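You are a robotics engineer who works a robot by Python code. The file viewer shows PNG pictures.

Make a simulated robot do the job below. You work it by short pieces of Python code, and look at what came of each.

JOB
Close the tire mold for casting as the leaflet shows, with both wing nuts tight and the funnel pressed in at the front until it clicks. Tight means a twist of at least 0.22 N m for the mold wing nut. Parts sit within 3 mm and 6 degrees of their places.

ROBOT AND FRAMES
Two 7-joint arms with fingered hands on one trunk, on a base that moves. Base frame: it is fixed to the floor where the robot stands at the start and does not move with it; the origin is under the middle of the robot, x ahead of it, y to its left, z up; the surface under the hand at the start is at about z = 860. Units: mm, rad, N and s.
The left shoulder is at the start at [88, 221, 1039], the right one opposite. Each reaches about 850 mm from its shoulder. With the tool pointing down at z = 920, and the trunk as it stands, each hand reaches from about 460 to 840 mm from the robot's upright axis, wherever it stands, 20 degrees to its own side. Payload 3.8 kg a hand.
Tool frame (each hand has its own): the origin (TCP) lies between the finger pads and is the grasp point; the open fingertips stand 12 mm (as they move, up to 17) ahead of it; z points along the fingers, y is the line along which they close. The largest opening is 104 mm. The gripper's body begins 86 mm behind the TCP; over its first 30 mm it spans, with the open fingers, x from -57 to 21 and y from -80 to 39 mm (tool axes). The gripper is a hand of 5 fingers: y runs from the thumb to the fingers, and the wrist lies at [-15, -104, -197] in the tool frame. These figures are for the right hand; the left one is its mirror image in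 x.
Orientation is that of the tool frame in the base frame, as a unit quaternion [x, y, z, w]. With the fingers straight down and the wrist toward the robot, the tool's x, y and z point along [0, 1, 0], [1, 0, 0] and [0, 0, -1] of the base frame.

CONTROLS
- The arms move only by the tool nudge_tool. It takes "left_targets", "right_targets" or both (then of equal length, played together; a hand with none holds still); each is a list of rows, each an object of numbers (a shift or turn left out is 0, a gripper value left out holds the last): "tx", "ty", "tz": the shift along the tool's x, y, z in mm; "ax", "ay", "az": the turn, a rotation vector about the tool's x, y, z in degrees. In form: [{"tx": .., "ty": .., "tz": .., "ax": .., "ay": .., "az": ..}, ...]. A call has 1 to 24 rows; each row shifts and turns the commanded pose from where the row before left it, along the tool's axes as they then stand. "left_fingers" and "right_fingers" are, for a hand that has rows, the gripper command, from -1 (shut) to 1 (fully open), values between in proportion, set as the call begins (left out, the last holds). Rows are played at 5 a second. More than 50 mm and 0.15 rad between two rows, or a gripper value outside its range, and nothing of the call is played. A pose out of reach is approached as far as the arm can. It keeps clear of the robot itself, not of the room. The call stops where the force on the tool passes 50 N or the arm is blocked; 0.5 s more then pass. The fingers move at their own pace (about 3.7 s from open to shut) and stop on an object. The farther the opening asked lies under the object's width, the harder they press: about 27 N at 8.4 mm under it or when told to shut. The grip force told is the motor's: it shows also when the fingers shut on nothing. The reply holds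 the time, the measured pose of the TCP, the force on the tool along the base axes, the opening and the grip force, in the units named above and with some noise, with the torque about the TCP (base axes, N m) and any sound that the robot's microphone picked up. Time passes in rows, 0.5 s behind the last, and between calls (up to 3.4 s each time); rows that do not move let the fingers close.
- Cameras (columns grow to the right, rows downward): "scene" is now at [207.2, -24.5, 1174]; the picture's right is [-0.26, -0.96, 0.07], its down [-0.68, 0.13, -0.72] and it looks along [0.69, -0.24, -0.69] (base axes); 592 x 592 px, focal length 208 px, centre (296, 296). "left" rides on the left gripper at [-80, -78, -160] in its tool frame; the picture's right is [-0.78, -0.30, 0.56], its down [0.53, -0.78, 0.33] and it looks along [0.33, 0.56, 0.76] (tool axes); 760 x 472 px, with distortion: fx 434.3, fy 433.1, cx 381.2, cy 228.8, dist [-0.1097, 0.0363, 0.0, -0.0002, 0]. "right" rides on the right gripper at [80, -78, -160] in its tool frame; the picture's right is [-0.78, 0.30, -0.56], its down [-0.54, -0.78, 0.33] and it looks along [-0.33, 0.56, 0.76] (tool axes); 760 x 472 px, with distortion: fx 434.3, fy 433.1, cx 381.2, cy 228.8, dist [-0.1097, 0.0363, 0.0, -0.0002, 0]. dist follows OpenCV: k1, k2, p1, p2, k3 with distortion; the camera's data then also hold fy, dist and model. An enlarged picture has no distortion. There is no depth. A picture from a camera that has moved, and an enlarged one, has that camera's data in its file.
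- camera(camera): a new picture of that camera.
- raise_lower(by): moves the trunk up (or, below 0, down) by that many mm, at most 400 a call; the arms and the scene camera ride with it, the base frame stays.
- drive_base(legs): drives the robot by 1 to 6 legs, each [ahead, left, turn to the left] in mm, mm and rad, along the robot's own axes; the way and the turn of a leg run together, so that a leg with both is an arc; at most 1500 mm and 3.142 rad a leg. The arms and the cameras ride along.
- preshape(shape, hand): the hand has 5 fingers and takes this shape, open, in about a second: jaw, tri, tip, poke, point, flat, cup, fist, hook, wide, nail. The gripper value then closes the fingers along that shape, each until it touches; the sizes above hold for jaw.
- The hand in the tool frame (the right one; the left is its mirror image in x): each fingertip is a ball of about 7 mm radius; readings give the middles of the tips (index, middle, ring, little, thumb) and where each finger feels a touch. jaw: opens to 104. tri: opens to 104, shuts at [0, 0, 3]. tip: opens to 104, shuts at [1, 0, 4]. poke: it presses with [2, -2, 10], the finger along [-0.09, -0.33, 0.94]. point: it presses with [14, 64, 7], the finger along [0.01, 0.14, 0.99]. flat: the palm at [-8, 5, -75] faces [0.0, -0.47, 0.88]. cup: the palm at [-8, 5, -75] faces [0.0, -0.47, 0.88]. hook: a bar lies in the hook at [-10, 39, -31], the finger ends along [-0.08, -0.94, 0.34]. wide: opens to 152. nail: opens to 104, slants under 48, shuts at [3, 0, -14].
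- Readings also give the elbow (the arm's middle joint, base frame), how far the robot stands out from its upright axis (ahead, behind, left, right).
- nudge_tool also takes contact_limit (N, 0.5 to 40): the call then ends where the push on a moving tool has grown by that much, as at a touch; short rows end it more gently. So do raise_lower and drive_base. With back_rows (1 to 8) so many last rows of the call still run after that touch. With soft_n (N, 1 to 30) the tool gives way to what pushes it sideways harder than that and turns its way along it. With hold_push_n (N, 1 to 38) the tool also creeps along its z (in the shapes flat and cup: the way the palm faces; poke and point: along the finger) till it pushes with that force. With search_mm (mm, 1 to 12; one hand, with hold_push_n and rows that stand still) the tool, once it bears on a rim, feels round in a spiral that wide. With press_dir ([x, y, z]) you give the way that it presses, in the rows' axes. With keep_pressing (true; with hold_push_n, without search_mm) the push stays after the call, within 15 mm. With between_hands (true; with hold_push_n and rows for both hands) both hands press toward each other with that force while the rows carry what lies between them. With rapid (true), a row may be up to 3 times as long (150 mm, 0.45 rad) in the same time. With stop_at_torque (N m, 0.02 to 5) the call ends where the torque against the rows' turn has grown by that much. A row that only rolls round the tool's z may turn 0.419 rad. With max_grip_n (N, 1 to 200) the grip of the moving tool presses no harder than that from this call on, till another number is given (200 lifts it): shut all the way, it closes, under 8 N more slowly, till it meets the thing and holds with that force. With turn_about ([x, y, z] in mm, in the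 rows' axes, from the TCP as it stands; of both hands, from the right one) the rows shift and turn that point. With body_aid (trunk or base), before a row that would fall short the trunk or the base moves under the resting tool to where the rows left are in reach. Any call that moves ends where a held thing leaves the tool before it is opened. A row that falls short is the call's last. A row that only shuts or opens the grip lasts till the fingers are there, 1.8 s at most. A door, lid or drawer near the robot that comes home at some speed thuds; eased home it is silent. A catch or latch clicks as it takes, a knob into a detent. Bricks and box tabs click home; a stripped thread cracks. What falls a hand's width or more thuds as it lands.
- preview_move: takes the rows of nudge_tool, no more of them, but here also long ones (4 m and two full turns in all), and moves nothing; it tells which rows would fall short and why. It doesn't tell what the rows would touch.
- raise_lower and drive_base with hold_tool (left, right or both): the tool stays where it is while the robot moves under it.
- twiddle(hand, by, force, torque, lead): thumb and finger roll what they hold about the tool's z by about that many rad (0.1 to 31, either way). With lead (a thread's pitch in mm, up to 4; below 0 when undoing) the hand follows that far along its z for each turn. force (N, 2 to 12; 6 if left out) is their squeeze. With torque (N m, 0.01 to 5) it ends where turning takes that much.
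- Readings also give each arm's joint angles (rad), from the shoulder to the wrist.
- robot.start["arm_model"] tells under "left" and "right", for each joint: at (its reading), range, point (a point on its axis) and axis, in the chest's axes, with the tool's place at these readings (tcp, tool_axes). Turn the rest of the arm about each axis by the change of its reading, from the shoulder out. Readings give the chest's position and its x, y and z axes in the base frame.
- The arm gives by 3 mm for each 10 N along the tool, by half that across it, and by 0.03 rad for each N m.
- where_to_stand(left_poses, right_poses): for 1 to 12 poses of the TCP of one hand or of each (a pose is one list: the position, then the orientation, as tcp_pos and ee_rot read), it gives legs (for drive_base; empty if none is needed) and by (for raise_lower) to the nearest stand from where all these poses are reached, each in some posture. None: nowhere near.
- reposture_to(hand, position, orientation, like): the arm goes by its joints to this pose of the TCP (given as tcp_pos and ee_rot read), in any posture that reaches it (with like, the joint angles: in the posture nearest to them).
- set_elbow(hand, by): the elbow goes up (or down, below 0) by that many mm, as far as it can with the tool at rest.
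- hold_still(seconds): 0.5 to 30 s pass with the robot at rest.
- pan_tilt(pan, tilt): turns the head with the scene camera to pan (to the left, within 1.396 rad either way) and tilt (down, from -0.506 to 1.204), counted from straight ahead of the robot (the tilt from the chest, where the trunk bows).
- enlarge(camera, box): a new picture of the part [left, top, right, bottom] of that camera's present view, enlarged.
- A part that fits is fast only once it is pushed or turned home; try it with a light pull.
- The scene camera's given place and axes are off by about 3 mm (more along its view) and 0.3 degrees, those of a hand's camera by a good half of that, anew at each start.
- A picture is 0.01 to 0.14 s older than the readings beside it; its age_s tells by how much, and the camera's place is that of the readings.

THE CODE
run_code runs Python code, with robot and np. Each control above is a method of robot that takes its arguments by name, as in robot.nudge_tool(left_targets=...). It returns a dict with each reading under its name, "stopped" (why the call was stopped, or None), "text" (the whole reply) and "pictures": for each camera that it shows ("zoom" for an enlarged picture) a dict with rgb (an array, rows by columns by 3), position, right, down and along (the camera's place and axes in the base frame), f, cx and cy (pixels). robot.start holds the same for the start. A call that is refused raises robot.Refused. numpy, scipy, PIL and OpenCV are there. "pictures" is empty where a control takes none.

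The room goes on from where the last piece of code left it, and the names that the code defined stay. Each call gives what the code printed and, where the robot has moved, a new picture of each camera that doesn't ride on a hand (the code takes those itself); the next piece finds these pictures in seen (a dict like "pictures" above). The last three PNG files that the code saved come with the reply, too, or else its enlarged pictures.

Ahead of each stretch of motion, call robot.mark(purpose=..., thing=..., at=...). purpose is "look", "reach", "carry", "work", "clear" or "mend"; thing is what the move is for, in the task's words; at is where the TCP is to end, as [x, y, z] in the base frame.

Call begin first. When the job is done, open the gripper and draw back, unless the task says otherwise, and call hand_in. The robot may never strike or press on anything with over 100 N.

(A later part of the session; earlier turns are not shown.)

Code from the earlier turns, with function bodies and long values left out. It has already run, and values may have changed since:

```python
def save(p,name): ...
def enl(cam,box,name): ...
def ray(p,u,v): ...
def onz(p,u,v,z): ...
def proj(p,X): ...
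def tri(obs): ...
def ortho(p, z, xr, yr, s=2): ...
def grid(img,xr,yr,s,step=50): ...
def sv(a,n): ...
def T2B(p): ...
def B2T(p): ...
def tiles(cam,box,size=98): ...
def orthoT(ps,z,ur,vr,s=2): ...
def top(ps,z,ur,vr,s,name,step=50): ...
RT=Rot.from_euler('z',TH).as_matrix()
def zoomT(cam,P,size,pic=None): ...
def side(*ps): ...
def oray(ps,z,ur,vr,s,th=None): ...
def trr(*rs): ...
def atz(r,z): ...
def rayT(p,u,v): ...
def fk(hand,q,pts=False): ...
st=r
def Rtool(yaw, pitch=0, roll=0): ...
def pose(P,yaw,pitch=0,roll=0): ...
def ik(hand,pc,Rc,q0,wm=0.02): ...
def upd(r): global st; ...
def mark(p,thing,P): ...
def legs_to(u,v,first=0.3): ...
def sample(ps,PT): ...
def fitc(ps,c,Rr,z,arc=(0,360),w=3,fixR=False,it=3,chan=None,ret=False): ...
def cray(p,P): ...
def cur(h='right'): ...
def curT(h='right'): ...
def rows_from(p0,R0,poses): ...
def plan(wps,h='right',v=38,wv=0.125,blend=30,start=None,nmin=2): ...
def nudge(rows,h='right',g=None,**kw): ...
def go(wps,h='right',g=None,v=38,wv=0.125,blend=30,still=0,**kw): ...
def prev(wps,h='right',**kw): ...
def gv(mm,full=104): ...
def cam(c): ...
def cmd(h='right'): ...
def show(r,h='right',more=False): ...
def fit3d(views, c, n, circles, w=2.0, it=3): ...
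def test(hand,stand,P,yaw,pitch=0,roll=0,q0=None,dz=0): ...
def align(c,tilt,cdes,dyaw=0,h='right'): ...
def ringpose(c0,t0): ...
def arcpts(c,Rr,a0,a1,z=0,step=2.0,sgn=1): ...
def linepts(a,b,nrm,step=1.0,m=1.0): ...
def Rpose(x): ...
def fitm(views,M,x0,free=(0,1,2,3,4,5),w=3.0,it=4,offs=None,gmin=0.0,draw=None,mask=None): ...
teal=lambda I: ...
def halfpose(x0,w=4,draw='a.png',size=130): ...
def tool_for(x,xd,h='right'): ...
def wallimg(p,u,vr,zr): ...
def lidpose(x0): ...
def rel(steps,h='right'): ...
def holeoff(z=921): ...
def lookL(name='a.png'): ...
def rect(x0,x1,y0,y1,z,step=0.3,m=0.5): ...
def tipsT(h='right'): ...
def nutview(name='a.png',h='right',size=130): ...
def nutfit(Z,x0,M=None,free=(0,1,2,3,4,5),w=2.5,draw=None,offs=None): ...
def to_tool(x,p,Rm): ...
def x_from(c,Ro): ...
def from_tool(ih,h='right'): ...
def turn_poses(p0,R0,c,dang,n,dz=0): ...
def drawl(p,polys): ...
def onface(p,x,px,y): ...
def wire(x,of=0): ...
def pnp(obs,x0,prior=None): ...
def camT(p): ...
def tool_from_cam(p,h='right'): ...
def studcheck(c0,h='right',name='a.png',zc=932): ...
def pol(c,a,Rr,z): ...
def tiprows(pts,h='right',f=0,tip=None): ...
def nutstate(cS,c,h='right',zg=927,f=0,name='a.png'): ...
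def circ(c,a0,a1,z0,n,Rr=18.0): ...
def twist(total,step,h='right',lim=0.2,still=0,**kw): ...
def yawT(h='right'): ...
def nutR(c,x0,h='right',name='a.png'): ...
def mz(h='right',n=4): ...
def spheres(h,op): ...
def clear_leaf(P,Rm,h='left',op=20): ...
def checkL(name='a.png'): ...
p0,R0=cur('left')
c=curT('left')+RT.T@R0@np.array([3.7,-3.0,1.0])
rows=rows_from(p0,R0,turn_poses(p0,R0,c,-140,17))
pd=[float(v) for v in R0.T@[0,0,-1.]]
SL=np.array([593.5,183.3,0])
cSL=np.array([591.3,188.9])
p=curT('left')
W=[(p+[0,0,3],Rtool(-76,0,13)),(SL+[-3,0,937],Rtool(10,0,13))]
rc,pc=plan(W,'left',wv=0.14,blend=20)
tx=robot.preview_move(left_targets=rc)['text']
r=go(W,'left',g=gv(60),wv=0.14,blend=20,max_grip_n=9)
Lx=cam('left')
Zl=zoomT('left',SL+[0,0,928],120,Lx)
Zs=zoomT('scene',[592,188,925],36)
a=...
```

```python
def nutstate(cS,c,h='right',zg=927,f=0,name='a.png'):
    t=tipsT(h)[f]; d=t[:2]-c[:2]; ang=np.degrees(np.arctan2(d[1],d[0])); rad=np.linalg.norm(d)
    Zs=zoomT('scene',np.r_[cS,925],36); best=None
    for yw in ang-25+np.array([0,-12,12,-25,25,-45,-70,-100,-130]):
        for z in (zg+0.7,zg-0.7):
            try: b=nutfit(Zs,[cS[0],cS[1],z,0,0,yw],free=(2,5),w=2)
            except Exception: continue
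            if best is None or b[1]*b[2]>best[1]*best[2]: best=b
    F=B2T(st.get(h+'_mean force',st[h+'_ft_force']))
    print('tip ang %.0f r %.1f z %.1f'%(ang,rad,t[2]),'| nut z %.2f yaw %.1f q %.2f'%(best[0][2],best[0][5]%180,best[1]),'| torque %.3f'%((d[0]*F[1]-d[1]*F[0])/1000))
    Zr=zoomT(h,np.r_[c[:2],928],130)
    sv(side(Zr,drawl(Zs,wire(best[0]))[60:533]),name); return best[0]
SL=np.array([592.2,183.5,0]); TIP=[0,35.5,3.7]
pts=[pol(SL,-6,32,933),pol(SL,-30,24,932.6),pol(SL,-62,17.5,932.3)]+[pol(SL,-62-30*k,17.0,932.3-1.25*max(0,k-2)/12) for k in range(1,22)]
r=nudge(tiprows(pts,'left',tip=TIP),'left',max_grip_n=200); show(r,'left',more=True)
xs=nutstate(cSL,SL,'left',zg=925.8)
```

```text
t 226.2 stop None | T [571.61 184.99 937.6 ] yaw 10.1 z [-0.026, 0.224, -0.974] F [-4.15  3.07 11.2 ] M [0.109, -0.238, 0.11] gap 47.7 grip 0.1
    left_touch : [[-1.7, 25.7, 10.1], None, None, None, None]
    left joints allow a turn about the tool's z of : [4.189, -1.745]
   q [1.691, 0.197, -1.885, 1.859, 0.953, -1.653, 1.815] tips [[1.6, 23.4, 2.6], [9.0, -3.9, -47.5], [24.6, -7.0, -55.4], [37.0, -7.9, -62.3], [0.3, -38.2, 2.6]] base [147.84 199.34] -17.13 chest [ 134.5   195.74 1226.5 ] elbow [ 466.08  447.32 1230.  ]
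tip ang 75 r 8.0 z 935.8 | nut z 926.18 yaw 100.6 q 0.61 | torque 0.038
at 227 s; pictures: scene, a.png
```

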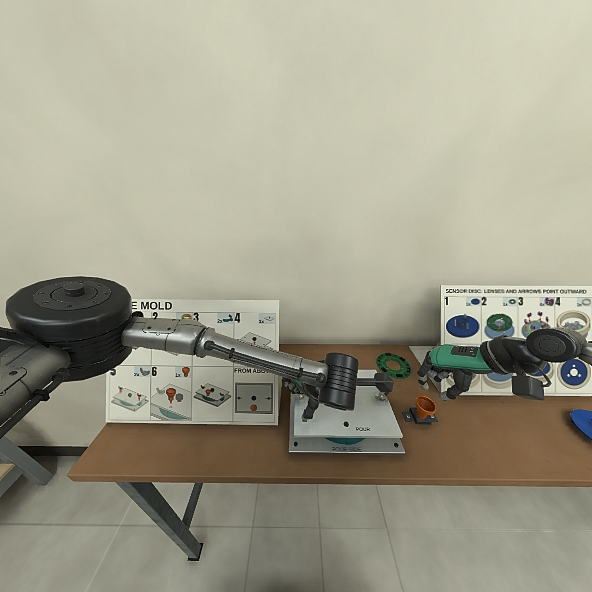

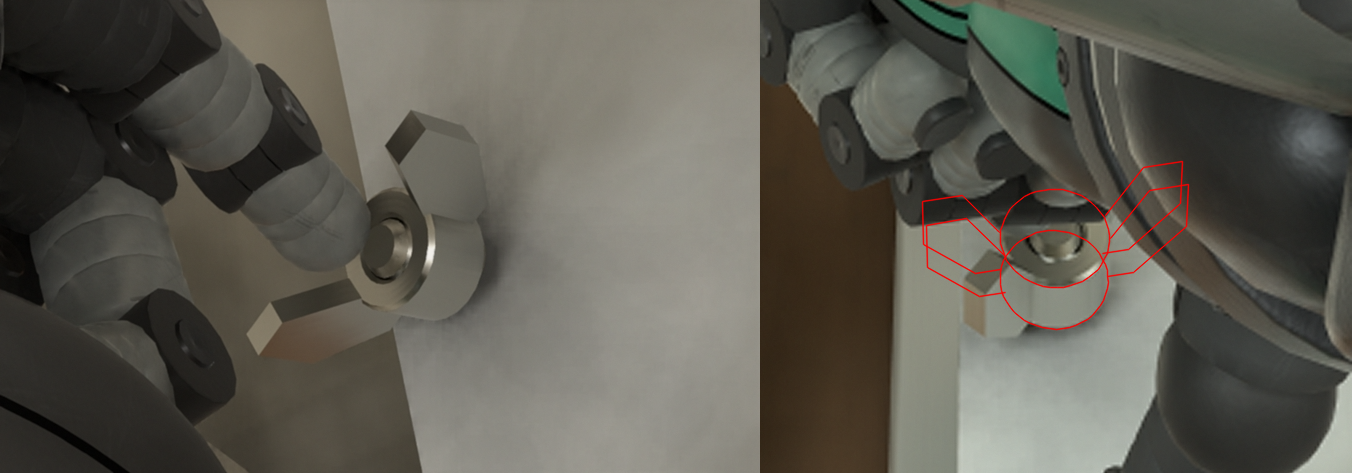

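```python
mark('mend','left wing nut',[580,180,942])
r=nudge(rel([[0,0,5],[3,-1,10],[8,-3,11],[8,-3,11]],'left'),'left'); show(r,'left',more=True)
def nutH(c,z,h,yaws=range(0,180,10),name='a.png'):
    Lx=cam(h); Zl=zoomT(h,np.r_[c[:2],928],130,Lx)
    a=max([nutfit(Zl,[c[0]+d0,c[1]+d1,z,0,0,y],free=(0,1,5),w=1.8) for y in yaws for d0,d1 in ((0,0),(-1.3,0),(1.3,0),(0,1.3),(0,-1.3))],key=lambda b:b[1]*b[2])
    s=fitc(Zl,a[0],3.0,929,w=1.0,fixR=True); print('nut',a,'stud',s)
    sv(drawl(Zl,wire(a[0])),name); return a[0]
xs=nutH(SL,927,'left',yaws=(110,120,130,140)); print(tipsT('left')[0],B2T(cmd('left')))
```

```text
t 228.1 stop None | T [581.35 180.27 944.9 ] yaw 9.9 z [-0.034, 0.225, -0.974] F [ 0.12 -0.7   0.2 ] M [0.022, -0.003, 0.01] gap 60.8 grip 0.0
    left joints allow a turn about the tool's z of : [4.014, -1.745]
   q [1.698, 0.192, -1.864, 1.826, 0.97, -1.646, 1.777] tips [[0.2, 37.7, 4.6], [9.1, -4.2, -47.8], [24.6, -7.0, -55.4], [37.0, -7.9, -62.3], [0.3, -38.2, 2.6]] base [148.02 199.09] -17.25 chest [ 137.33  194.14 1226.9 ] elbow [ 464.27  449.99 1234.1 ]
nut (array([592.86, 184.33, 927.  ,   0.  ,   0.  , 110.64]), 0.65, 263) stud (array([592.56, 183.69, 929.  ]), 3.0, 0.98, 180)
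[618.3  187.96 940.66] [580.06 181.34 944.75]
at 228 s; pictures: scene, a.png
```

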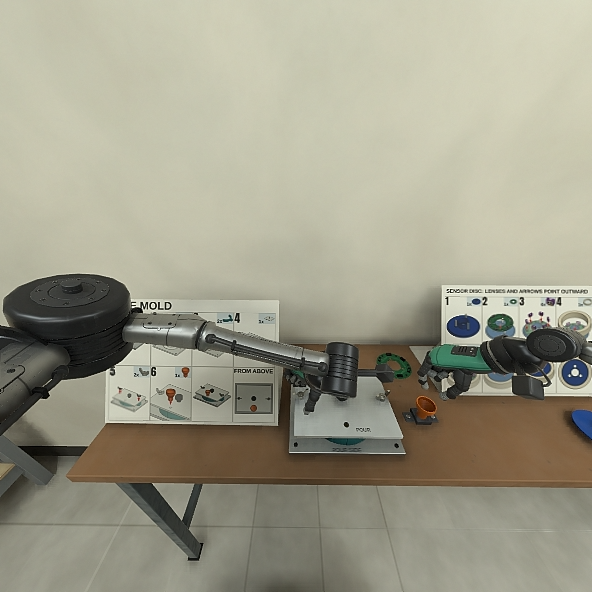

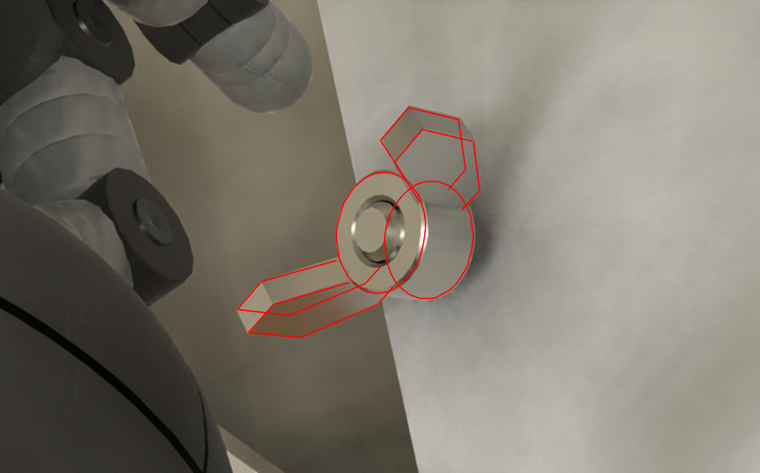

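```python
Zs=zoomT('scene',[592,188,925],36); s=fitc(Zs,cSL,3.0,928,w=0.7,fixR=True); print(s,[nutfit(Zs,[s[0][0],s[0][1],z,0,0,111],free=(2,5),w=1.2) for z in (926,926.6)]); save(Zs,'a.png')
def stad(c,a,Rr,z,yaw,e=6.5):
    y=np.array([np.cos(np.radians(yaw)),np.sin(np.radians(yaw)),0])
    return pol(c,a,Rr,z)+y*e*np.tanh(2.5*np.cos(np.radians(a-yaw)))
for h,opts in [('left',[(10,13),(10,25),(40,13),(50,0),(50,20),(-55,13),(-45,20)]),('right',[(0,0),(20,0),(45,0),(60,0)])]:
    for y,ro in opts:
        print(h,y,ro,min(clear_leaf(stad(SL,a,17,929,y)-RT.T@Rtool(y,0,ro)@[0,0,3.5],Rtool(y,0,ro),h,op=0) for a in range(0,360,15)))
print([(y,clear_leaf([593,185,930],Rtool(y),'right')[0],clear_leaf([593,184,930],Rtool(y,0,5),'left')[0]) for y in range(-60,141,20)])
pp=[(T2B([593,184,945]),Rtool(y,0,5)) for y in (10,50,80,95,110)]
print(robot.preview_move(left_targets=rows_from(*cur('left'),pp))['text'])
```

```text
(array([591.14, 188.85, 928.  ]), 3.0, 0.71, 180) [(array([591.14, 188.85, 926.69,   0.  ,   0.  , 111.05]), 0.76, 263), (array([591.14, 188.85, 926.69,   0.  ,   0.  , 111.04]), 0.76, 263)]
left 10 13 (-3, 6)
left 10 25 (8, 6)
left 40 13 (-2, 5)
left 50 0 (-5, 4)
left 50 20 (1, 5)
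left -55 13 (14, 6)
left -45 20 (16, 6)
right 0 0 (13, 3)
right 20 0 (4, 3)
right 45 0 (-7, 2)
right 60 0 (-9, 2)
[(-60, 23, 25), (-40, 32, 21), (-20, 38, 8), (0, 29, 6), (20, 23, 12), (40, 14, 16), (60, 11, 17), (80, 14, 11), (100, 9, 13), (120, 4, 19), (140, 0, 15)]
every row is in reach
left fingertips at the last pose, as now bent (base frame): [[618.0, 30.0, 941.0], [615.0, -11.0, 993.0], [600.0, -15.0, 1002.0], [589.0, -16.0, 1010.0], [621.0, -45.0, 942.0]]
at 228 s; pictures: scene, a.png
```

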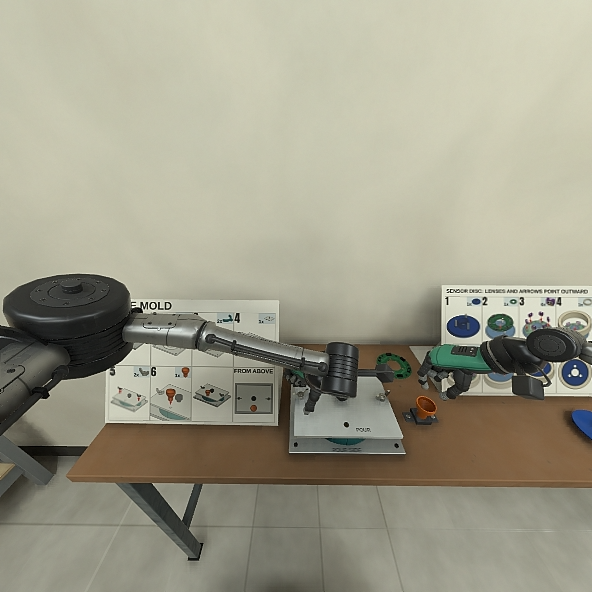

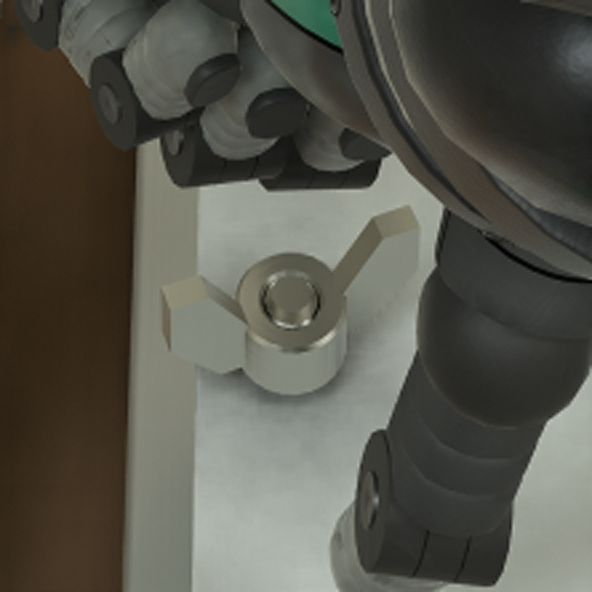

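```python
YL=-48; Rm=Rtool(YL,0,18); SL=np.array([592.5,183.7,0])
P=stad(SL,-5,18,950,YL)-RT.T@Rm@[0,0,3.5]
p=curT('left'); W=[(p+[0,0,9],None),(P,Rm)]
rc,pc=plan(W,'left',v=12,wv=0.11,blend=8); print([clear_leaf(B2T(p_),R_,op=40)[0] for p_,R_ in pc])
mark('work','left wing nut',P-[0,0,20])
r=go(W,'left',g=-1,v=12,wv=0.11,blend=8); show(r,'left',more=True)
xs=nutH(SL,927.5,'left',yaws=(111,)); print(tipsT('left')[[0,4]],B2T(cmd('left')))
```

```text
[32, 33, 30, 28, 26, 26, 28, 30, 33, 33, 31, 30]
t 231.0 stop None | T [612.6  177.91 952.7 ] yaw -48.0 z [0.229, 0.205, -0.952] F [-0.06 -0.13  0.2 ] M [-0.038, -0.012, 0.02] gap 0.0 grip 3.1
    left joints allow a turn about the tool's z of : [3.316, -2.443]
   q [1.836, 0.456, -2.002, 1.97, 0.843, -0.92, 0.909] tips [[-1.6, 4.0, 3.5], [8.6, -4.1, -48.5], [24.7, -7.0, -57.1], [35.7, -8.2, -64.9], [0.2, -6.5, 2.9]] base [148.02 199.09] -17.25 chest [ 137.11  194.17 1227.3 ] elbow [ 443.57  522.76 1266.4 ]
nut (array([591.2 , 184.41, 927.5 ,   0.  ,   0.  , 110.64]), 0.83, 263) stud (array([591.16, 184.29, 929.  ]), 3.0, 0.73, 180)
[[614.95 174.64 948.88]
 [609.06 183.47 950.  ]] [612.45 177.83 953.22]
at 231 s; pictures: scene, a.png
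```

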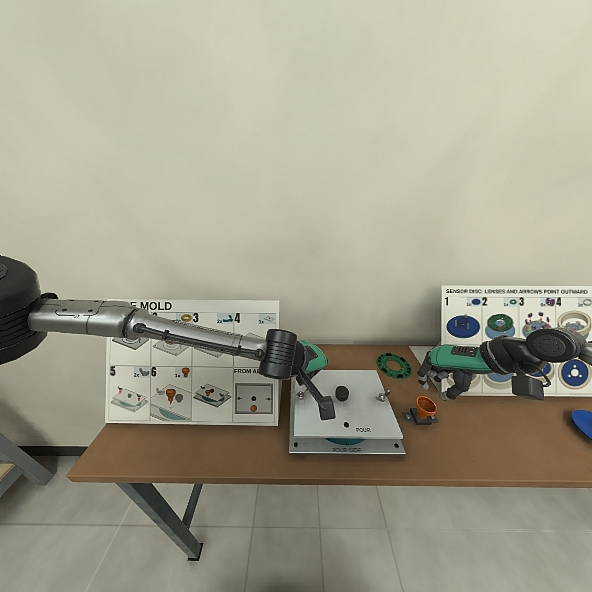

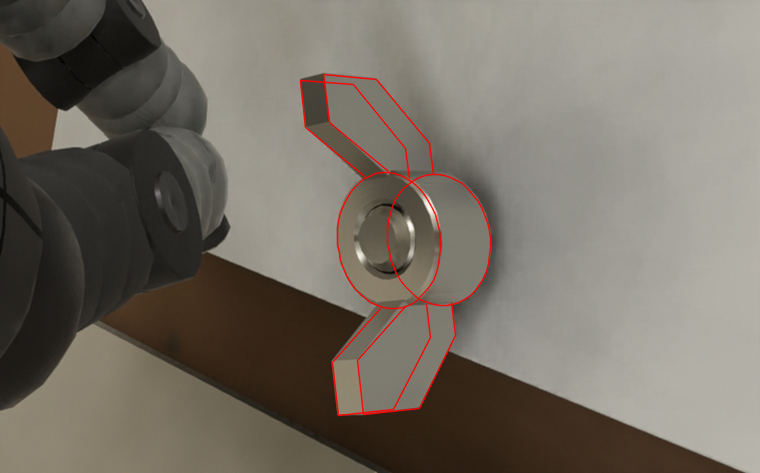

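```python
SL=np.array([592.0,184.0,0]); TIP=[-0.6,-1.2,3.3]
def stadpath(a0,a1,z0,n,Rr=18): return [stad(SL,a0+(a1-a0)*k/n,Rr,z0+1.25*(a1-a0)/360*k/n,YL,5) for k in range(1,n+1)]
pts=[stad(SL,-4,18,943,YL,5),stad(SL,-6,18,935,YL,5),stad(SL,-16,18,931.3,YL,5)]+stadpath(-16,-520,931.3,21)
r=nudge(tiprows(pts,'left',tip=TIP),'left'); show(r,'left',more=True)
def stateL(zg,yw):
    Zs=zoomT('scene',[592,188,925],36)
    b=max([nutfit(Zs,[cSL[0],cSL[1],z,0,0,y],free=(2,5),w=1.5) for z in (zg-0.8,zg,zg+0.8) for y in yw+np.array([-20,-10,0,10,20,45,70,100,130])],key=lambda b:b[1]*b[2])
    x=nutH(SL,b[0][2]+0.5,'left',yaws=(b[0][5],yw),name='a.png'); sv(drawl(Zs,wire(b[0])),'b.png')
    t=tipsT('left')[[0,4]]; d=t[:,:2]-x[:2]; print('scene',b,'tips ang',np.degrees(np.arctan2(d[:,1],d[:,0])),'r',np.linalg.norm(d,axis=1),'z',t[:,2]); return x
xs=stateL(925,-520-30)
```

```text
t 236.3 stop None | T [573.37 178.94 933.  ] yaw -48.0 z [0.229, 0.205, -0.952] F [-1.29 -2.84  0.8 ] M [0.0, 0.0, 0.03] gap 0.0 grip 27.0
    left joints allow a turn about the tool's z of : [3.491, -2.269]
   q [1.784, 0.463, -2.025, 2.075, 0.714, -0.986, 1.031] tips [[-4.9, -7.0, 0.2], [9.1, -3.1, -54.5], [25.1, -6.3, -60.5], [36.2, -7.0, -66.5], [6.2, 5.1, -2.7]] base [148.02 199.09] -17.25 chest [ 135.85  195.13 1229.7 ] elbow [ 443.7   527.85 1254.4 ]
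nut (array([ 594.23,  184.54,  925.88,    0.  ,    0.  , -572.46]), 0.54, 199) stud (array([594.16, 185.04, 929.  ]), 3.0, 0.5, 177)
scene (array([ 591.3 ,  188.9 ,  925.38,    0.  ,    0.  , -572.22]), 0.52, 186) tips ang [-173.16 -156.31] r [29.17 14.94] z [931.3  937.48]
at 236 s; pictures: scene, a.png, b.png
```

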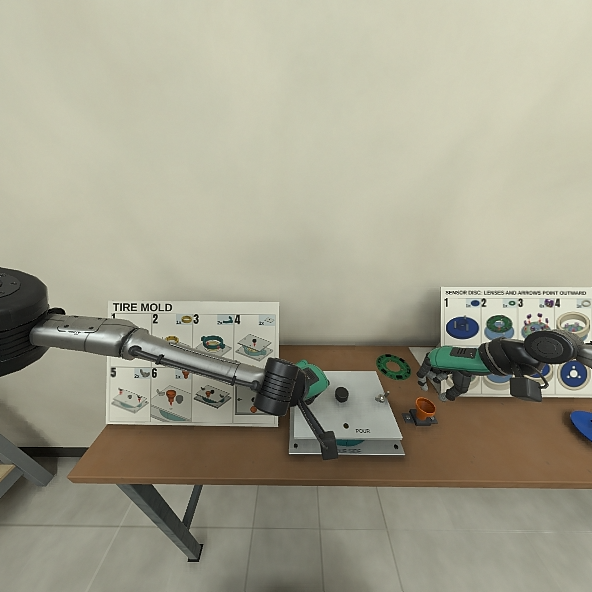

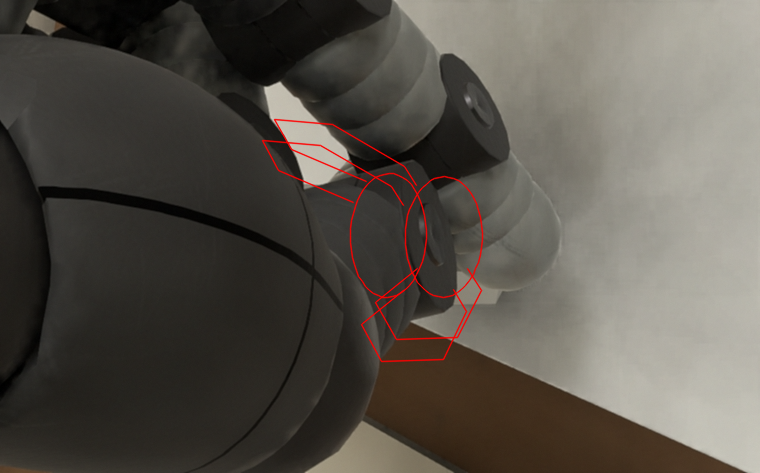

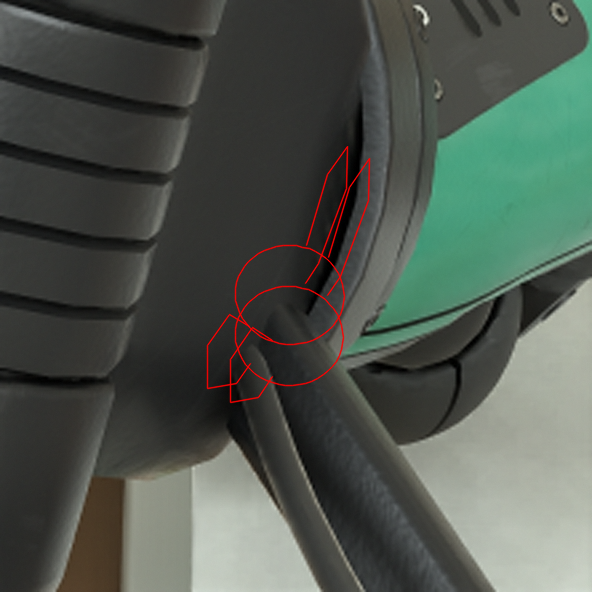

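```python
p=curT('left')
mark('mend','left wing nut',SL+[0,0,951])
r=go([(p+[-2,-3,19],None),(SL+[0,0,952],Rtool(-40,0,12))],'left',g=gv(21),v=8,wv=0.06,blend=8); show(r,'left',more=True)
Zl=zoomT('left',SL+[0,0,928],130); Zs=zoomT('scene',[592,188,925],36); sv(side(Zl,Zs['rgb'][60:533]),'c.png')
xs=nutH(SL,926,'left')
```

```text
t 238.0 stop None | T [592.77 184.93 953.2 ] yaw -39.8 z [0.136, 0.162, -0.977] F [-0.03 -0.22  0.6 ] M [0.016, 0.016, 0.0] gap 21.8 grip 0.0
    left joints allow a turn about the tool's z of : [3.491, -2.269]
   q [1.789, 0.503, -1.96, 2.026, 0.846, -0.991, 1.047] tips [[0.0, 19.3, 3.3], [9.1, -2.8, -46.9], [24.9, -6.5, -55.6], [36.6, -7.3, -62.0], [0.5, -19.3, 4.3]] base [148.02 199.09] -17.25 chest [ 136.01  195.29 1229.7 ] elbow [ 439.32  538.09 1258.2 ]
nut (array([591.76, 185.82, 926.  ,   0.  ,   0.  , 166.92]), 0.73, 258) stud (array([591.28, 185.77, 929.  ]), 3.0, 0.82, 180)
at 238 s; pictures: scene, c.png, a.png
```

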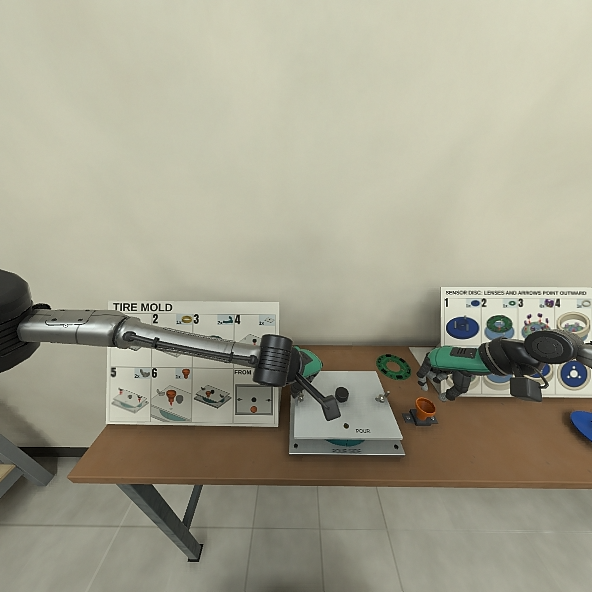

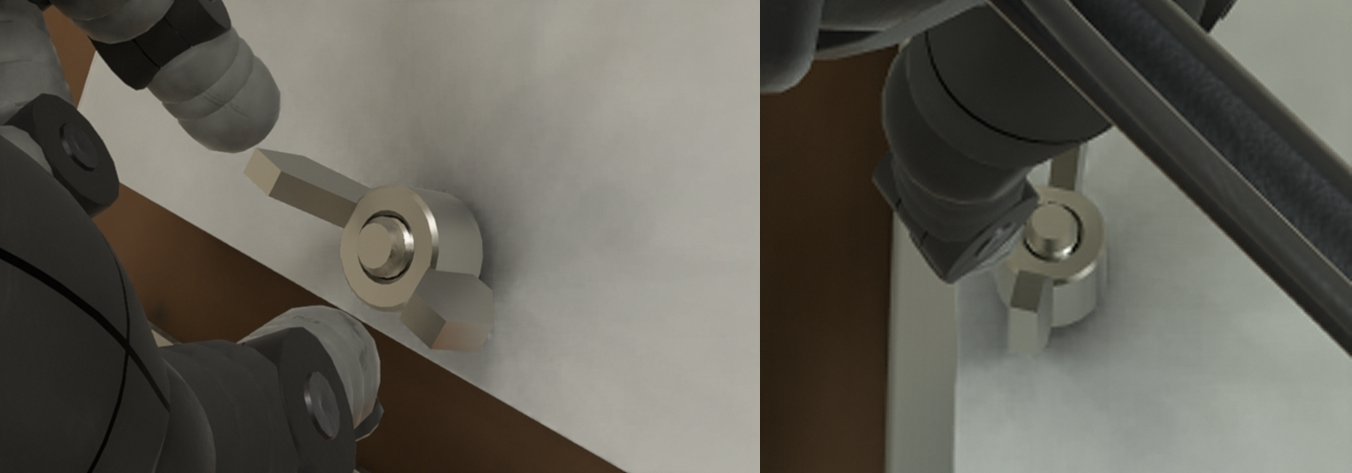

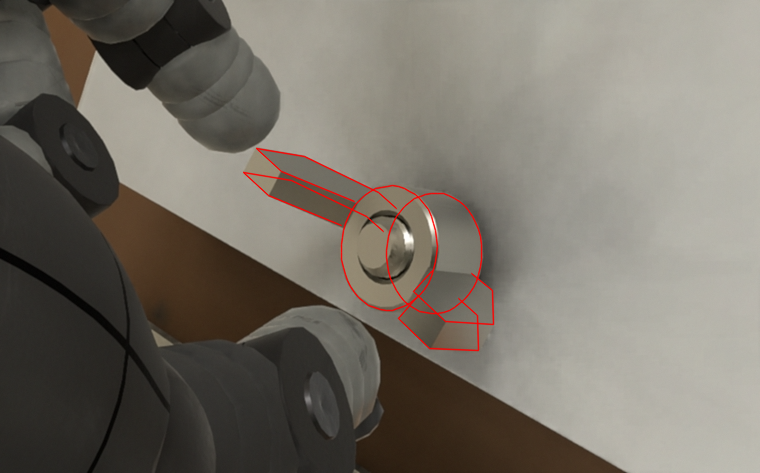

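```python
SL=np.array([591.8,184.8,0]); Rm=Rtool(YL,0,18); off=Rm@np.array(TIP)
mark('work','left wing nut',[592,185,930])
P=stad(SL,55,18,946,YL,5)-RT.T@off
rows,_=plan([(P,Rm)],'left',v=8,wv=0.06,start=(cmd('left'),cur('left')[1]))
r=nudge(rows,'left',g=-1,max_grip_n=8); show(r,'left',more=True)
pts=[stad(SL,53,18,938,YL,5),stad(SL,46,18,931,YL,5),stad(SL,34,18,929.8,YL,5)]+stadpath(34,-470,929.8,21)
r=nudge(tiprows(pts,'left',tip=TIP),'left'); show(r,'left',more=True)
if not r['stopped'] and np.linalg.norm(r['left_ft_force'])<6:
    r=nudge(tiprows(stadpath(-470,-615,928.1,16,17.5),'left',tip=TIP)+[{'tz':0.0}]*2,'left',contact_limit=6); show(r,'left',more=True)
Zl=zoomT('left',SL+[0,0,928],130); Zs=zoomT('scene',[592,188,925],36); sv(side(Zl,Zs['rgb'][60:533]),'c.png')
xs=nutH(SL,924,'left')
```

```text
t 239.5 stop None | T [602.16 201.65 949.  ] yaw -48.3 z [0.227, 0.203, -0.952] F [ 0.23  0.92 -0.8 ] M [0.029, 0.041, -0.01] gap 0.1 grip 3.1
    left joints allow a turn about the tool's z of : [3.491, -2.269]
   q [1.847, 0.538, -2.023, 2.049, 0.812, -0.913, 0.908] tips [[-0.9, 6.7, 4.3], [9.1, -2.8, -46.9], [24.9, -6.5, -55.6], [36.5, -8.2, -61.3], [-0.2, -4.7, 3.2]] base [148.02 199.09] -17.25 chest [ 136.91  193.16 1226.5 ] elbow [ 433.32  547.5  1264.3 ]
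t 244.8 stop None | T [592.48 163.8  931.1 ] yaw -48.3 z [0.228, 0.202, -0.952] F [ 3.12 -1.19  1.  ] M [-0.003, 0.01, -0.04] gap 1.9 grip 0.0
    left_touch : [None, None, None, None, [2.0, -9.7, -1.1]]
    left joints allow a turn about the tool's z of : [3.491, -2.269]
   q [1.782, 0.412, -2.009, 1.993, 0.757, -0.958, 0.993] tips [[-2.4, 7.9, 4.5], [8.7, -4.5, -52.1], [24.6, -6.5, -58.5], [36.0, -7.7, -64.9], [3.9, -4.3, 0.5]] base [148.02 199.09] -17.25 chest [ 136.29  195.38 1226.6 ] elbow [ 450.77  512.58 1254.5 ]
t 249.0 stop None | T [581.92 201.8  932.9 ] yaw -48.4 z [0.227, 0.201, -0.953] F [-3.14 -1.76  0.44] M [0.038, -0.019, -0.05] gap 1.3 grip 3.4
    left_touch : [[2.6, 6.0, 4.3], None, None, None, None]
    left joints allow a turn about the tool's z of : [0.524, -2.269]
   q [1.812, 0.546, -2.049, 2.1, 0.726, -0.932, 0.974] tips [[-2.1, 5.3, 3.5], [8.0, -3.2, -55.4], [25.1, -6.1, -62.2], [35.7, -6.4, -68.1], [1.6, -7.5, 1.7]] base [148.02 199.09] -17.25 chest [ 136.51  194.08 1227.3 ] elbow [ 432.33  549.59 1256.8 ]
nut (array([590.38, 184.91, 924.  ,   0.  ,   0.  ,  77.74]), 0.77, 253) stud (array([590.73, 184.57, 929.  ]), 3.0, 0.38, 170)
at 249 s; pictures: scene, c.png, a.png
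```

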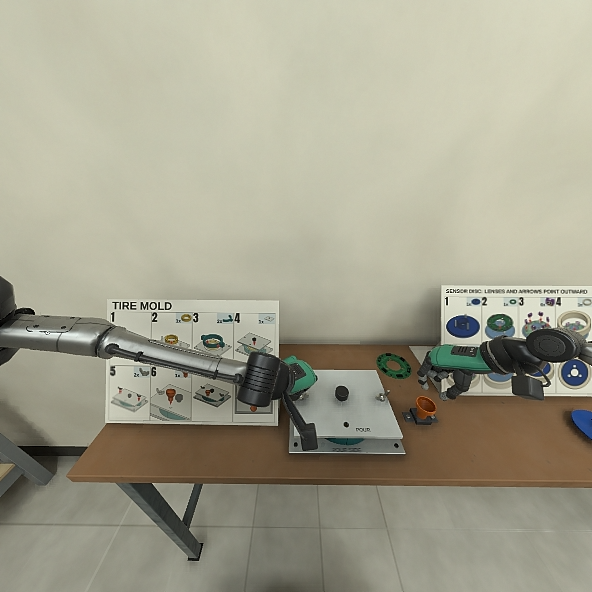

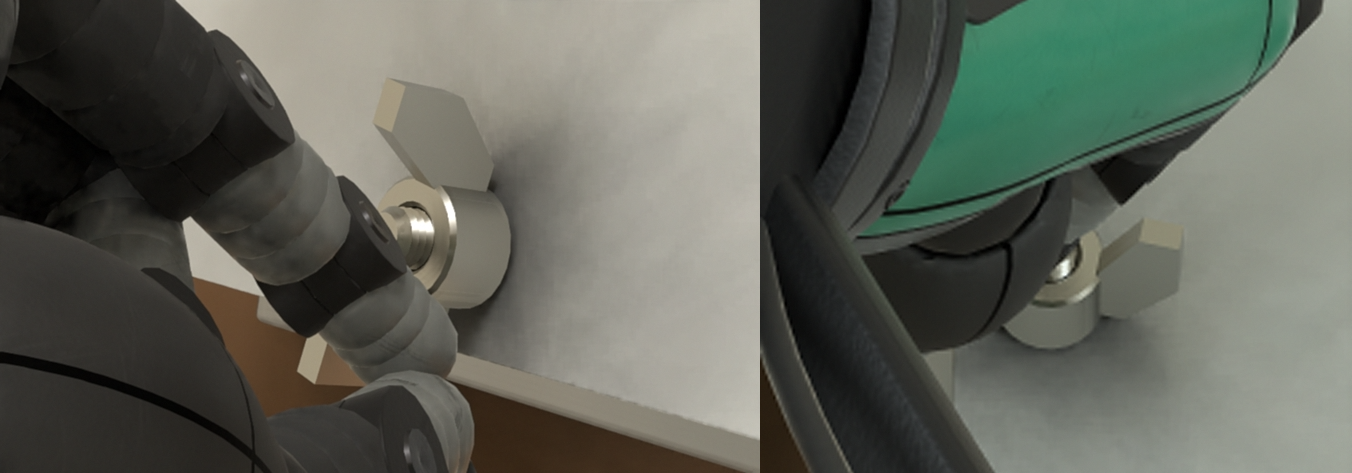

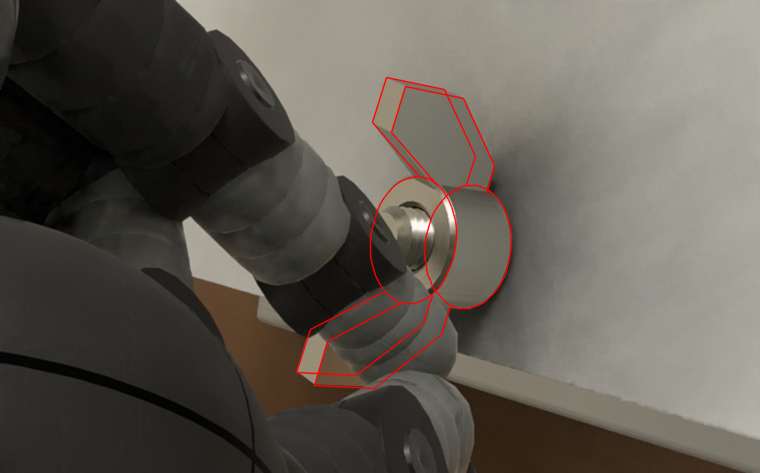

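```python
r=nudge(tiprows(stadpath(-615,-705,927.6,13,17.0),'left',tip=TIP)+[{'tz':0.0}]*2,'left',contact_limit=4); show(r,'left',more=True)
xs=nutH(SL,924,'left')
```

```text
t 251.0 stop stopped in row 7 (left hand): the force on the tool changed by as much as was asked; the commanded pose now lies on the row's line, as far along as the tool got | T [592.61 202.23 931.6 ] yaw -48.4 z [0.231, 0.205, -0.951] F [-2.19 -0.39  1.2 ] M [0.0, 0.0, -0.02] gap 3.2 grip 2.6
    left_touch : [[-0.9, 6.6, 2.0], None, None, None, None]
    left joints allow a turn about the tool's z of : [3.491, -2.269]
    stopped in row 7 (left hand) : the force on the tool changed by as much as was asked; the commanded pose now lies on the row's line, as far along as the tool got
   q [1.805, 0.541, -2.044, 2.061, 0.74, -0.915, 0.949] tips [[-2.1, 5.3, 3.5], [8.4, -3.0, -53.5], [24.9, -6.6, -61.4], [36.0, -6.7, -67.0], [1.6, -7.5, 1.7]] base [148.12 199.12] -17.25 chest [ 136.7   194.46 1227.3 ] elbow [ 435.24  550.02 1256.9 ]
nut (array([592.02, 185.18, 924.  ,   0.  ,   0.  ,  25.05]), 0.67, 233) stud (array([591.86, 185.17, 929.  ]), 3.0, 0.92, 180)
at 251 s; pictures: scene, a.png
```

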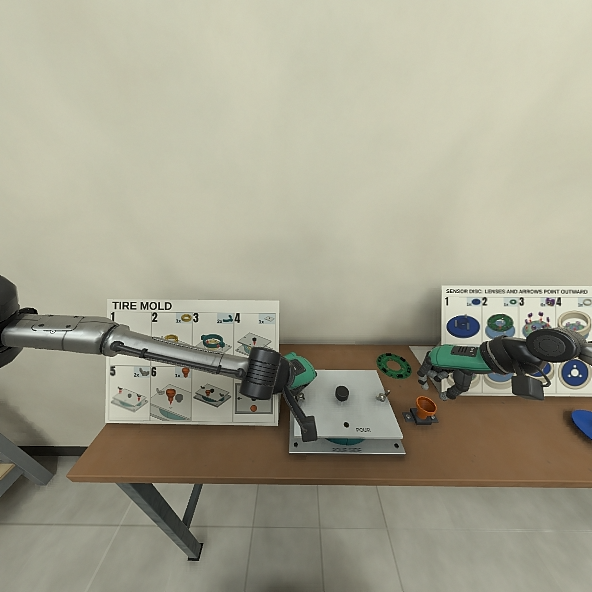

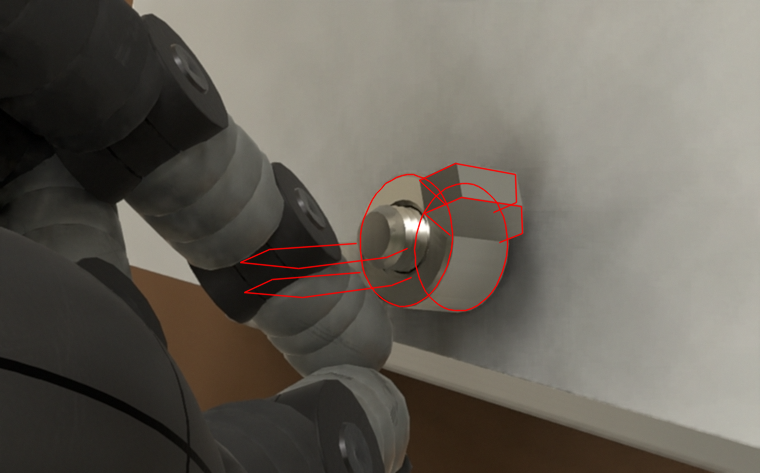

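```python
SL=np.array([593.0,183.8,0]); Rm=Rtool(72,0,12)
p=curT('left'); W=[(p+[-2,-2,20],None),(SL+[0,0,950],Rtool(-20,0,15)),(SL+[0,0,947]-RT.T@Rm@[0,0,3.5],Rm)]
rc,pc=plan(W,'left',v=12,wv=0.14,blend=8); print([clear_leaf(B2T(p_),R_,op=22)[0] for p_,R_ in pc])
tx=robot.preview_move(left_targets=rc)['text']; print(tx); assert tx.startswith('every row')
mark('work','left wing nut',SL+[0,0,930])
r=go(W,'left',g=gv(20),v=12,wv=0.14,blend=8,max_grip_n=200); show(r,'left',more=True)
xs=nutH(SL,924,'left',yaws=(25,)); Lx=cam('left'); tp,Rt=tool_from_cam(Lx,'left'); mid=tp+Rt@np.array(st['left_fingertips'])[[0,4]].mean(0); print(mid,B2T(cmd('left')))
Zs=zoomT('scene',[592,188,935],40); print(nutfit(Zs,[cSL[0],cSL[1],923,0,0,25],free=(2,5),w=1.5)); save(Zs,'b.png')
```

```text
[14, 18, 22, 22, 22, 22, 21, 21, 22, 24, 24, 24, 24, 26, 24, 23, 19, 17, 16]
every row is in reach
left fingertips at the last pose, as now bent (base frame): [[628.0, -5.0, 946.0], [625.0, -13.0, 1004.0], [611.0, -6.0, 1014.0], [603.0, -2.0, 1023.0], [619.0, -13.0, 948.0]]
t 255.1 stop None | T [596.37 184.2  948.7 ] yaw 72.2 z [-0.199, 0.063, -0.978] F [ 0.7   0.12 -0.1 ] M [-0.035, 0.01, 0.03] gap 20.8 grip 0.0
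    left joints allow a turn about the tool's z of : [4.189, -0.698]
   q [1.59, -0.054, -1.758, 1.218, 1.351, -2.014, 2.419] tips [[0.1, 18.8, 4.1], [7.9, -3.6, -47.6], [24.9, -6.8, -55.7], [36.0, -7.4, -63.0], [-0.4, -18.8, 3.4]] base [148.02 199.09] -17.25 chest [ 136.64  194.97 1228.2 ] elbow [ 464.96  375.04 1205.1 ]
nut (array([594.09, 183.08, 924.  ,   0.  ,   0.  ,  23.57]), 0.63, 232) stud (array([594.3 , 182.47, 929.  ]), 3.0, 0.77, 175)
[597.5  183.37 946.49] [596.29 184.61 949.68]
(array([591.3 , 188.9 , 923.5 ,   0.  ,   0.  ,  25.54]), 0.66, 256)
at 255 s; pictures: scene, a.png, b.png
```

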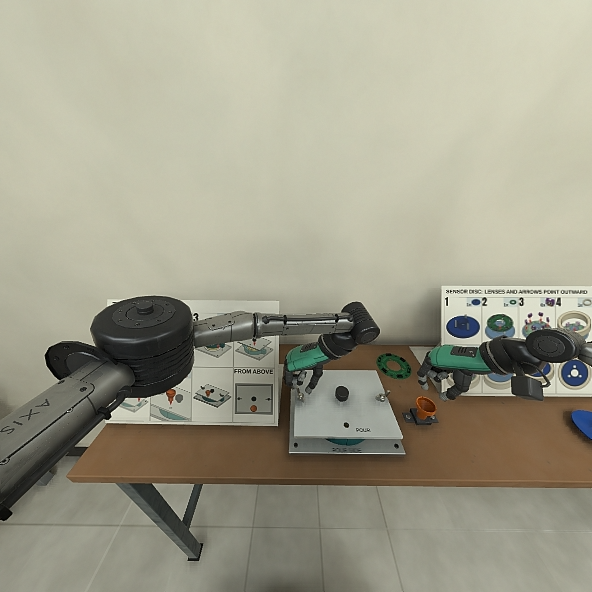

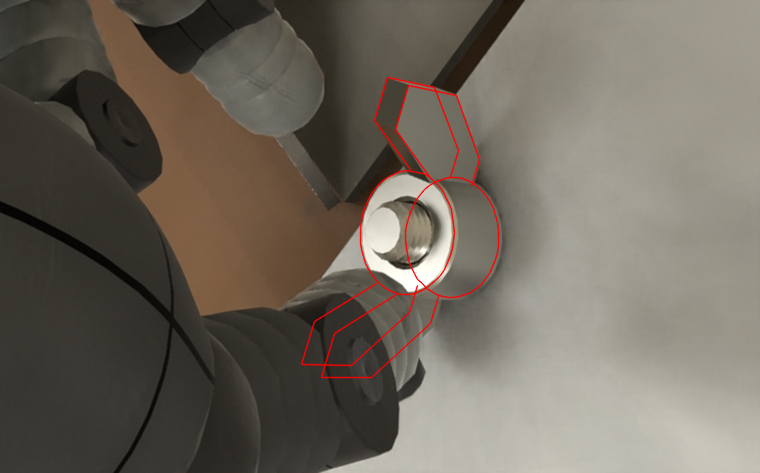

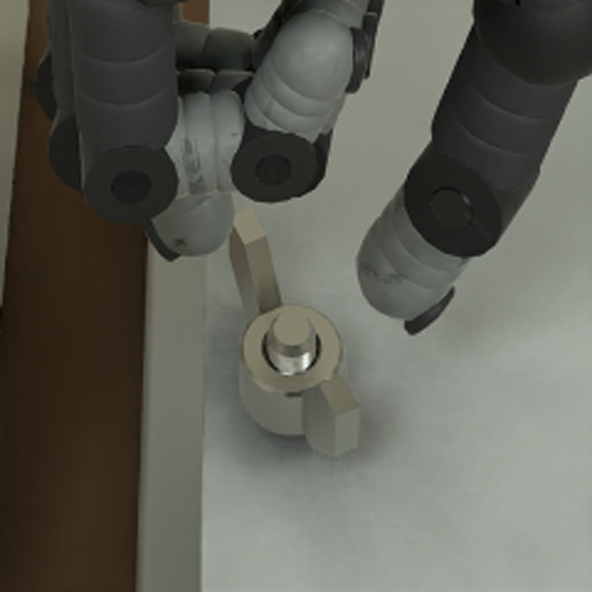

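```python
SL=np.array([593.6,185.1,0])
r=nudge(rel([[-1.2,0.2,-4,0,0,-1],[-1.9,0.3,-11,0,0,-3],[-1.9,0.3,-17,0,0,-6],[-1.9,0.3,-19.5,0,0,-10]],'left'),'left',g=gv(17)); show(r,'left',more=True)
def twistL(total,step,lim):
    n=int(round(total/step)); p0,R0=cur('left'); c=curT('left')+RT.T@R0@[0,0,3.6]
    r=nudge(rows_from(p0,R0,turn_poses(p0,R0,c,-total,n,-1.25*total/360)),'left',stop_at_torque=lim); show(r,'left',more=True); return r
if abs(r['left_ft_force'][2])<3.5:
    r=twistL(115,4.8,0.2)
y=yawT('left'); xs=nutH(SL-[1,1,0],923.7,'left',yaws=(y-30,y-22,y-14))
```

```text
t 256.1 stop None | T [594.41 185.36 930.  ] yaw 62.5 z [-0.187, 0.097, -0.977] F [0. 0. 0.] M [0.013, -0.006, 0.01] gap 17.9 grip 0.0
    left joints allow a turn about the tool's z of : [4.014, -0.873]
   q [1.581, -0.03, -1.799, 1.306, 1.279, -1.946, 2.325] tips [[-0.6, 17.0, 3.9], [9.4, -3.9, -47.3], [24.9, -6.8, -55.7], [36.3, -8.3, -61.7], [0.4, -16.9, 2.9]] base [148.02 199.09] -17.25 chest [ 136.58  195.16 1228.2 ] elbow [ 462.35  385.33 1202.4 ]
t 262.6 stop None | T [593.15 185.05 929.6 ] yaw -52.4 z [0.171, 0.128, -0.977] F [-0.05  1.46  0.6 ] M [0.029, 0.041, 0.14] gap 17.5 grip 4.4
    left_touch : [[-4.5, 13.7, -0.2], None, None, None, [2.4, -14.1, 6.1]]
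    left joints allow a turn about the tool's z of : [0.349, -2.443]
   q [1.894, 0.492, -2.129, 2.007, 0.853, -0.717, 0.932] tips [[-0.6, 14.5, 4.0], [9.1, -2.9, -50.3], [24.6, -7.2, -58.8], [36.0, -8.0, -64.7], [-2.8, -14.8, 3.4]] base [147.99 199.18] -17.25 chest [ 137.27  194.96 1225.9 ] elbow [ 439.22  537.75 1276.9 ]
nut (array([590.94, 185.16, 923.7 ,   0.  ,   0.  , -77.18]), 0.73, 215) stud (array([590.9 , 185.19, 929.  ]), 3.0, 0.78, 180)
at 263 s; pictures: scene, a.png
```

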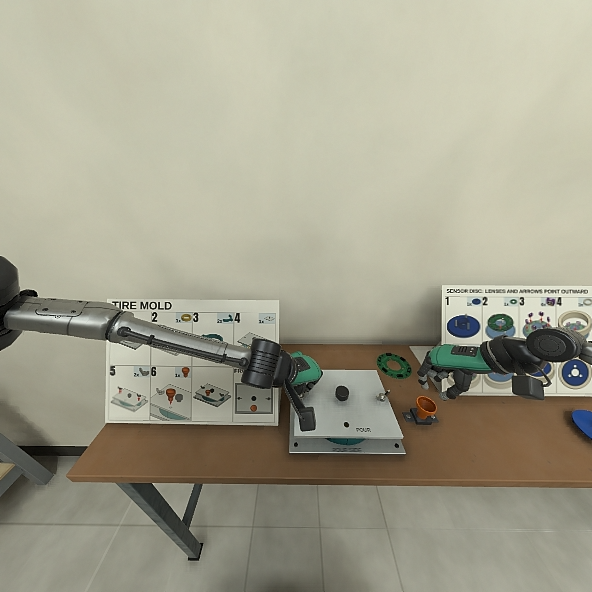

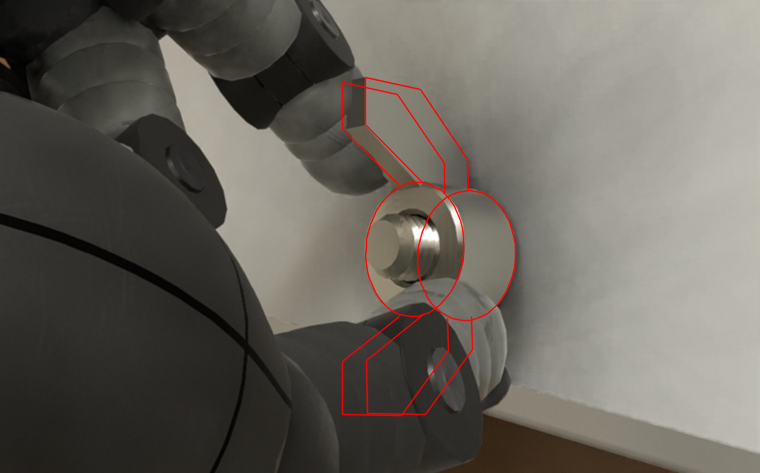

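```python
p0,R0=cur('left'); c=curT('left')+RT.T@R0@[0,0,3.6]; pp=turn_poses(p0,R0,c,-52,13)
print([clear_leaf(B2T(p_),R_,op=16)[0] for p_,R_ in pp]); print(robot.preview_move(left_targets=rows_from(p0,R0,pp))['text'])
r=twistL(24,4,0.2)
y=yawT('left'); xs=nutH(SL-[2,0,0],923.7,'left',yaws=(y-30,y-22,y-14))
```

```text
[29, 27, 25, 23, 22, 20, 18, 17, 16, 15, 14, 13, 12]
every row is in reach
left fingertips at the last pose, as now bent (base frame): [[613.0, -19.0, 926.0], [621.0, -2.0, 981.0], [635.0, -6.0, 993.0], [643.0, -11.0, 1001.0], [627.0, 8.0, 926.0]]
t 264.3 stop None | T [593.79 185.99 930.  ] yaw -76.5 z [0.206, 0.046, -0.977] F [ 2.34  0.24 -0.6 ] M [0.0, 0.063, 0.22] gap 17.1 grip 1.7
    left_touch : [[-4.9, 18.8, -2.9], None, None, None, [1.3, -14.3, 5.0]]
    left joints allow a turn about the tool's z of : [0.0, 0.0]
   q [2.004, 0.485, -2.269, 1.925, 1.34, -0.34, 0.185] tips [[-0.5, 17.2, 4.1], [7.9, -2.7, -54.7], [24.4, -6.9, -61.4], [37.1, -6.9, -67.8], [-4.7, -14.9, 2.4]] base [148.02 199.09] -17.25 chest [ 136.58  194.84 1228.3 ] elbow [ 430.46  533.01 1302.8 ]
nut (array([ 593.4 ,  185.59,  923.7 ,    0.  ,    0.  , -109.72]), 0.61, 232) stud (array([592.95, 185.32, 929.  ]), 3.0, 0.53, 178)
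at 264 s; pictures: scene, a.png
```

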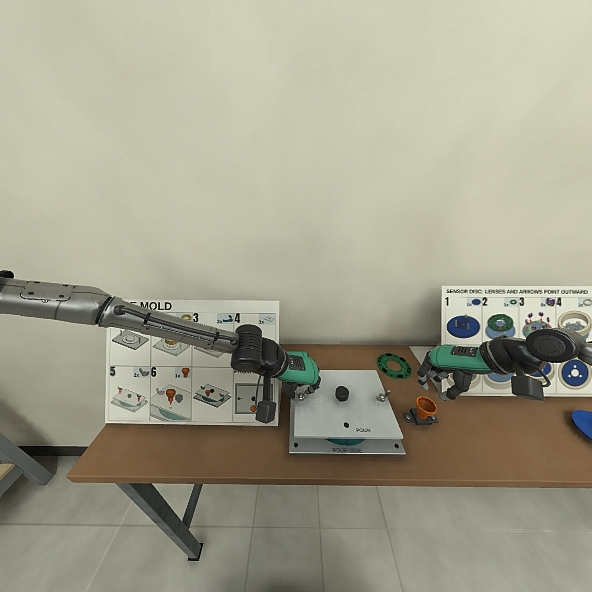

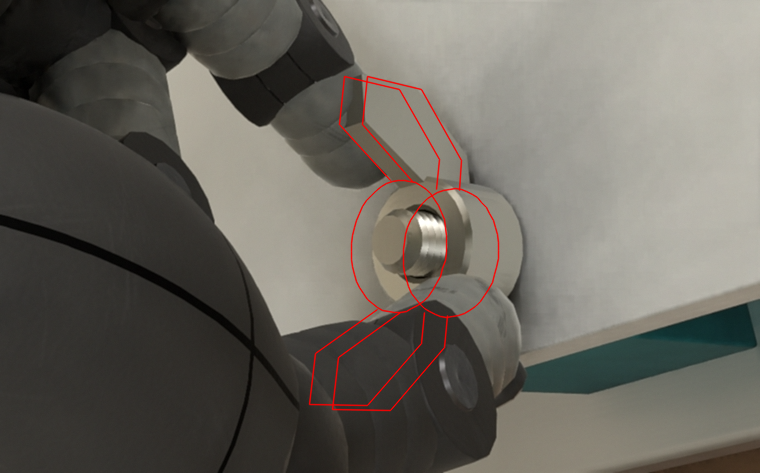

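```python
r=twistL(20,4,0.17)
m=mz('left',2)
y=yawT('left'); xs=nutH(SL-[2,-1,0],923.7,'left',yaws=(y-22,y-14,y-8))
```

```text
t 265.8 stop None | T [595.08 185.89 930.6 ] yaw -96.3 z [0.211, -0.03, -0.977] F [ 4.05 -0.16  2.6 ] M [0.02, 0.101, 0.32] gap 16.7 grip 1.5
    left_touch : [[-4.5, 19.5, -3.1], None, None, None, [-1.4, -14.4, 4.0]]
    left joints allow a turn about the tool's z of : [2.618, -0.175]
   q [1.787, 0.59, -2.028, 1.796, 1.923, -0.534, -0.81] tips [[-0.5, 17.2, 4.1], [8.6, -3.3, -54.0], [24.4, -6.9, -61.4], [35.9, -6.9, -68.4], [-6.0, -15.1, 3.2]] base [148.02 199.09] -17.25 chest [ 137.24  194.42 1226.7 ] elbow [ 428.01  559.97 1252.8 ]
[0.32, 0.34] 0.33 [-6.0, -15.1, 3.2]
nut (array([ 591.19,  186.65,  923.7 ,    0.  ,    0.  , -112.16]), 0.61, 228) stud (array([591.19, 186.99, 929.  ]), 3.0, 0.82, 180)
at 267 s; pictures: scene, a.png
```

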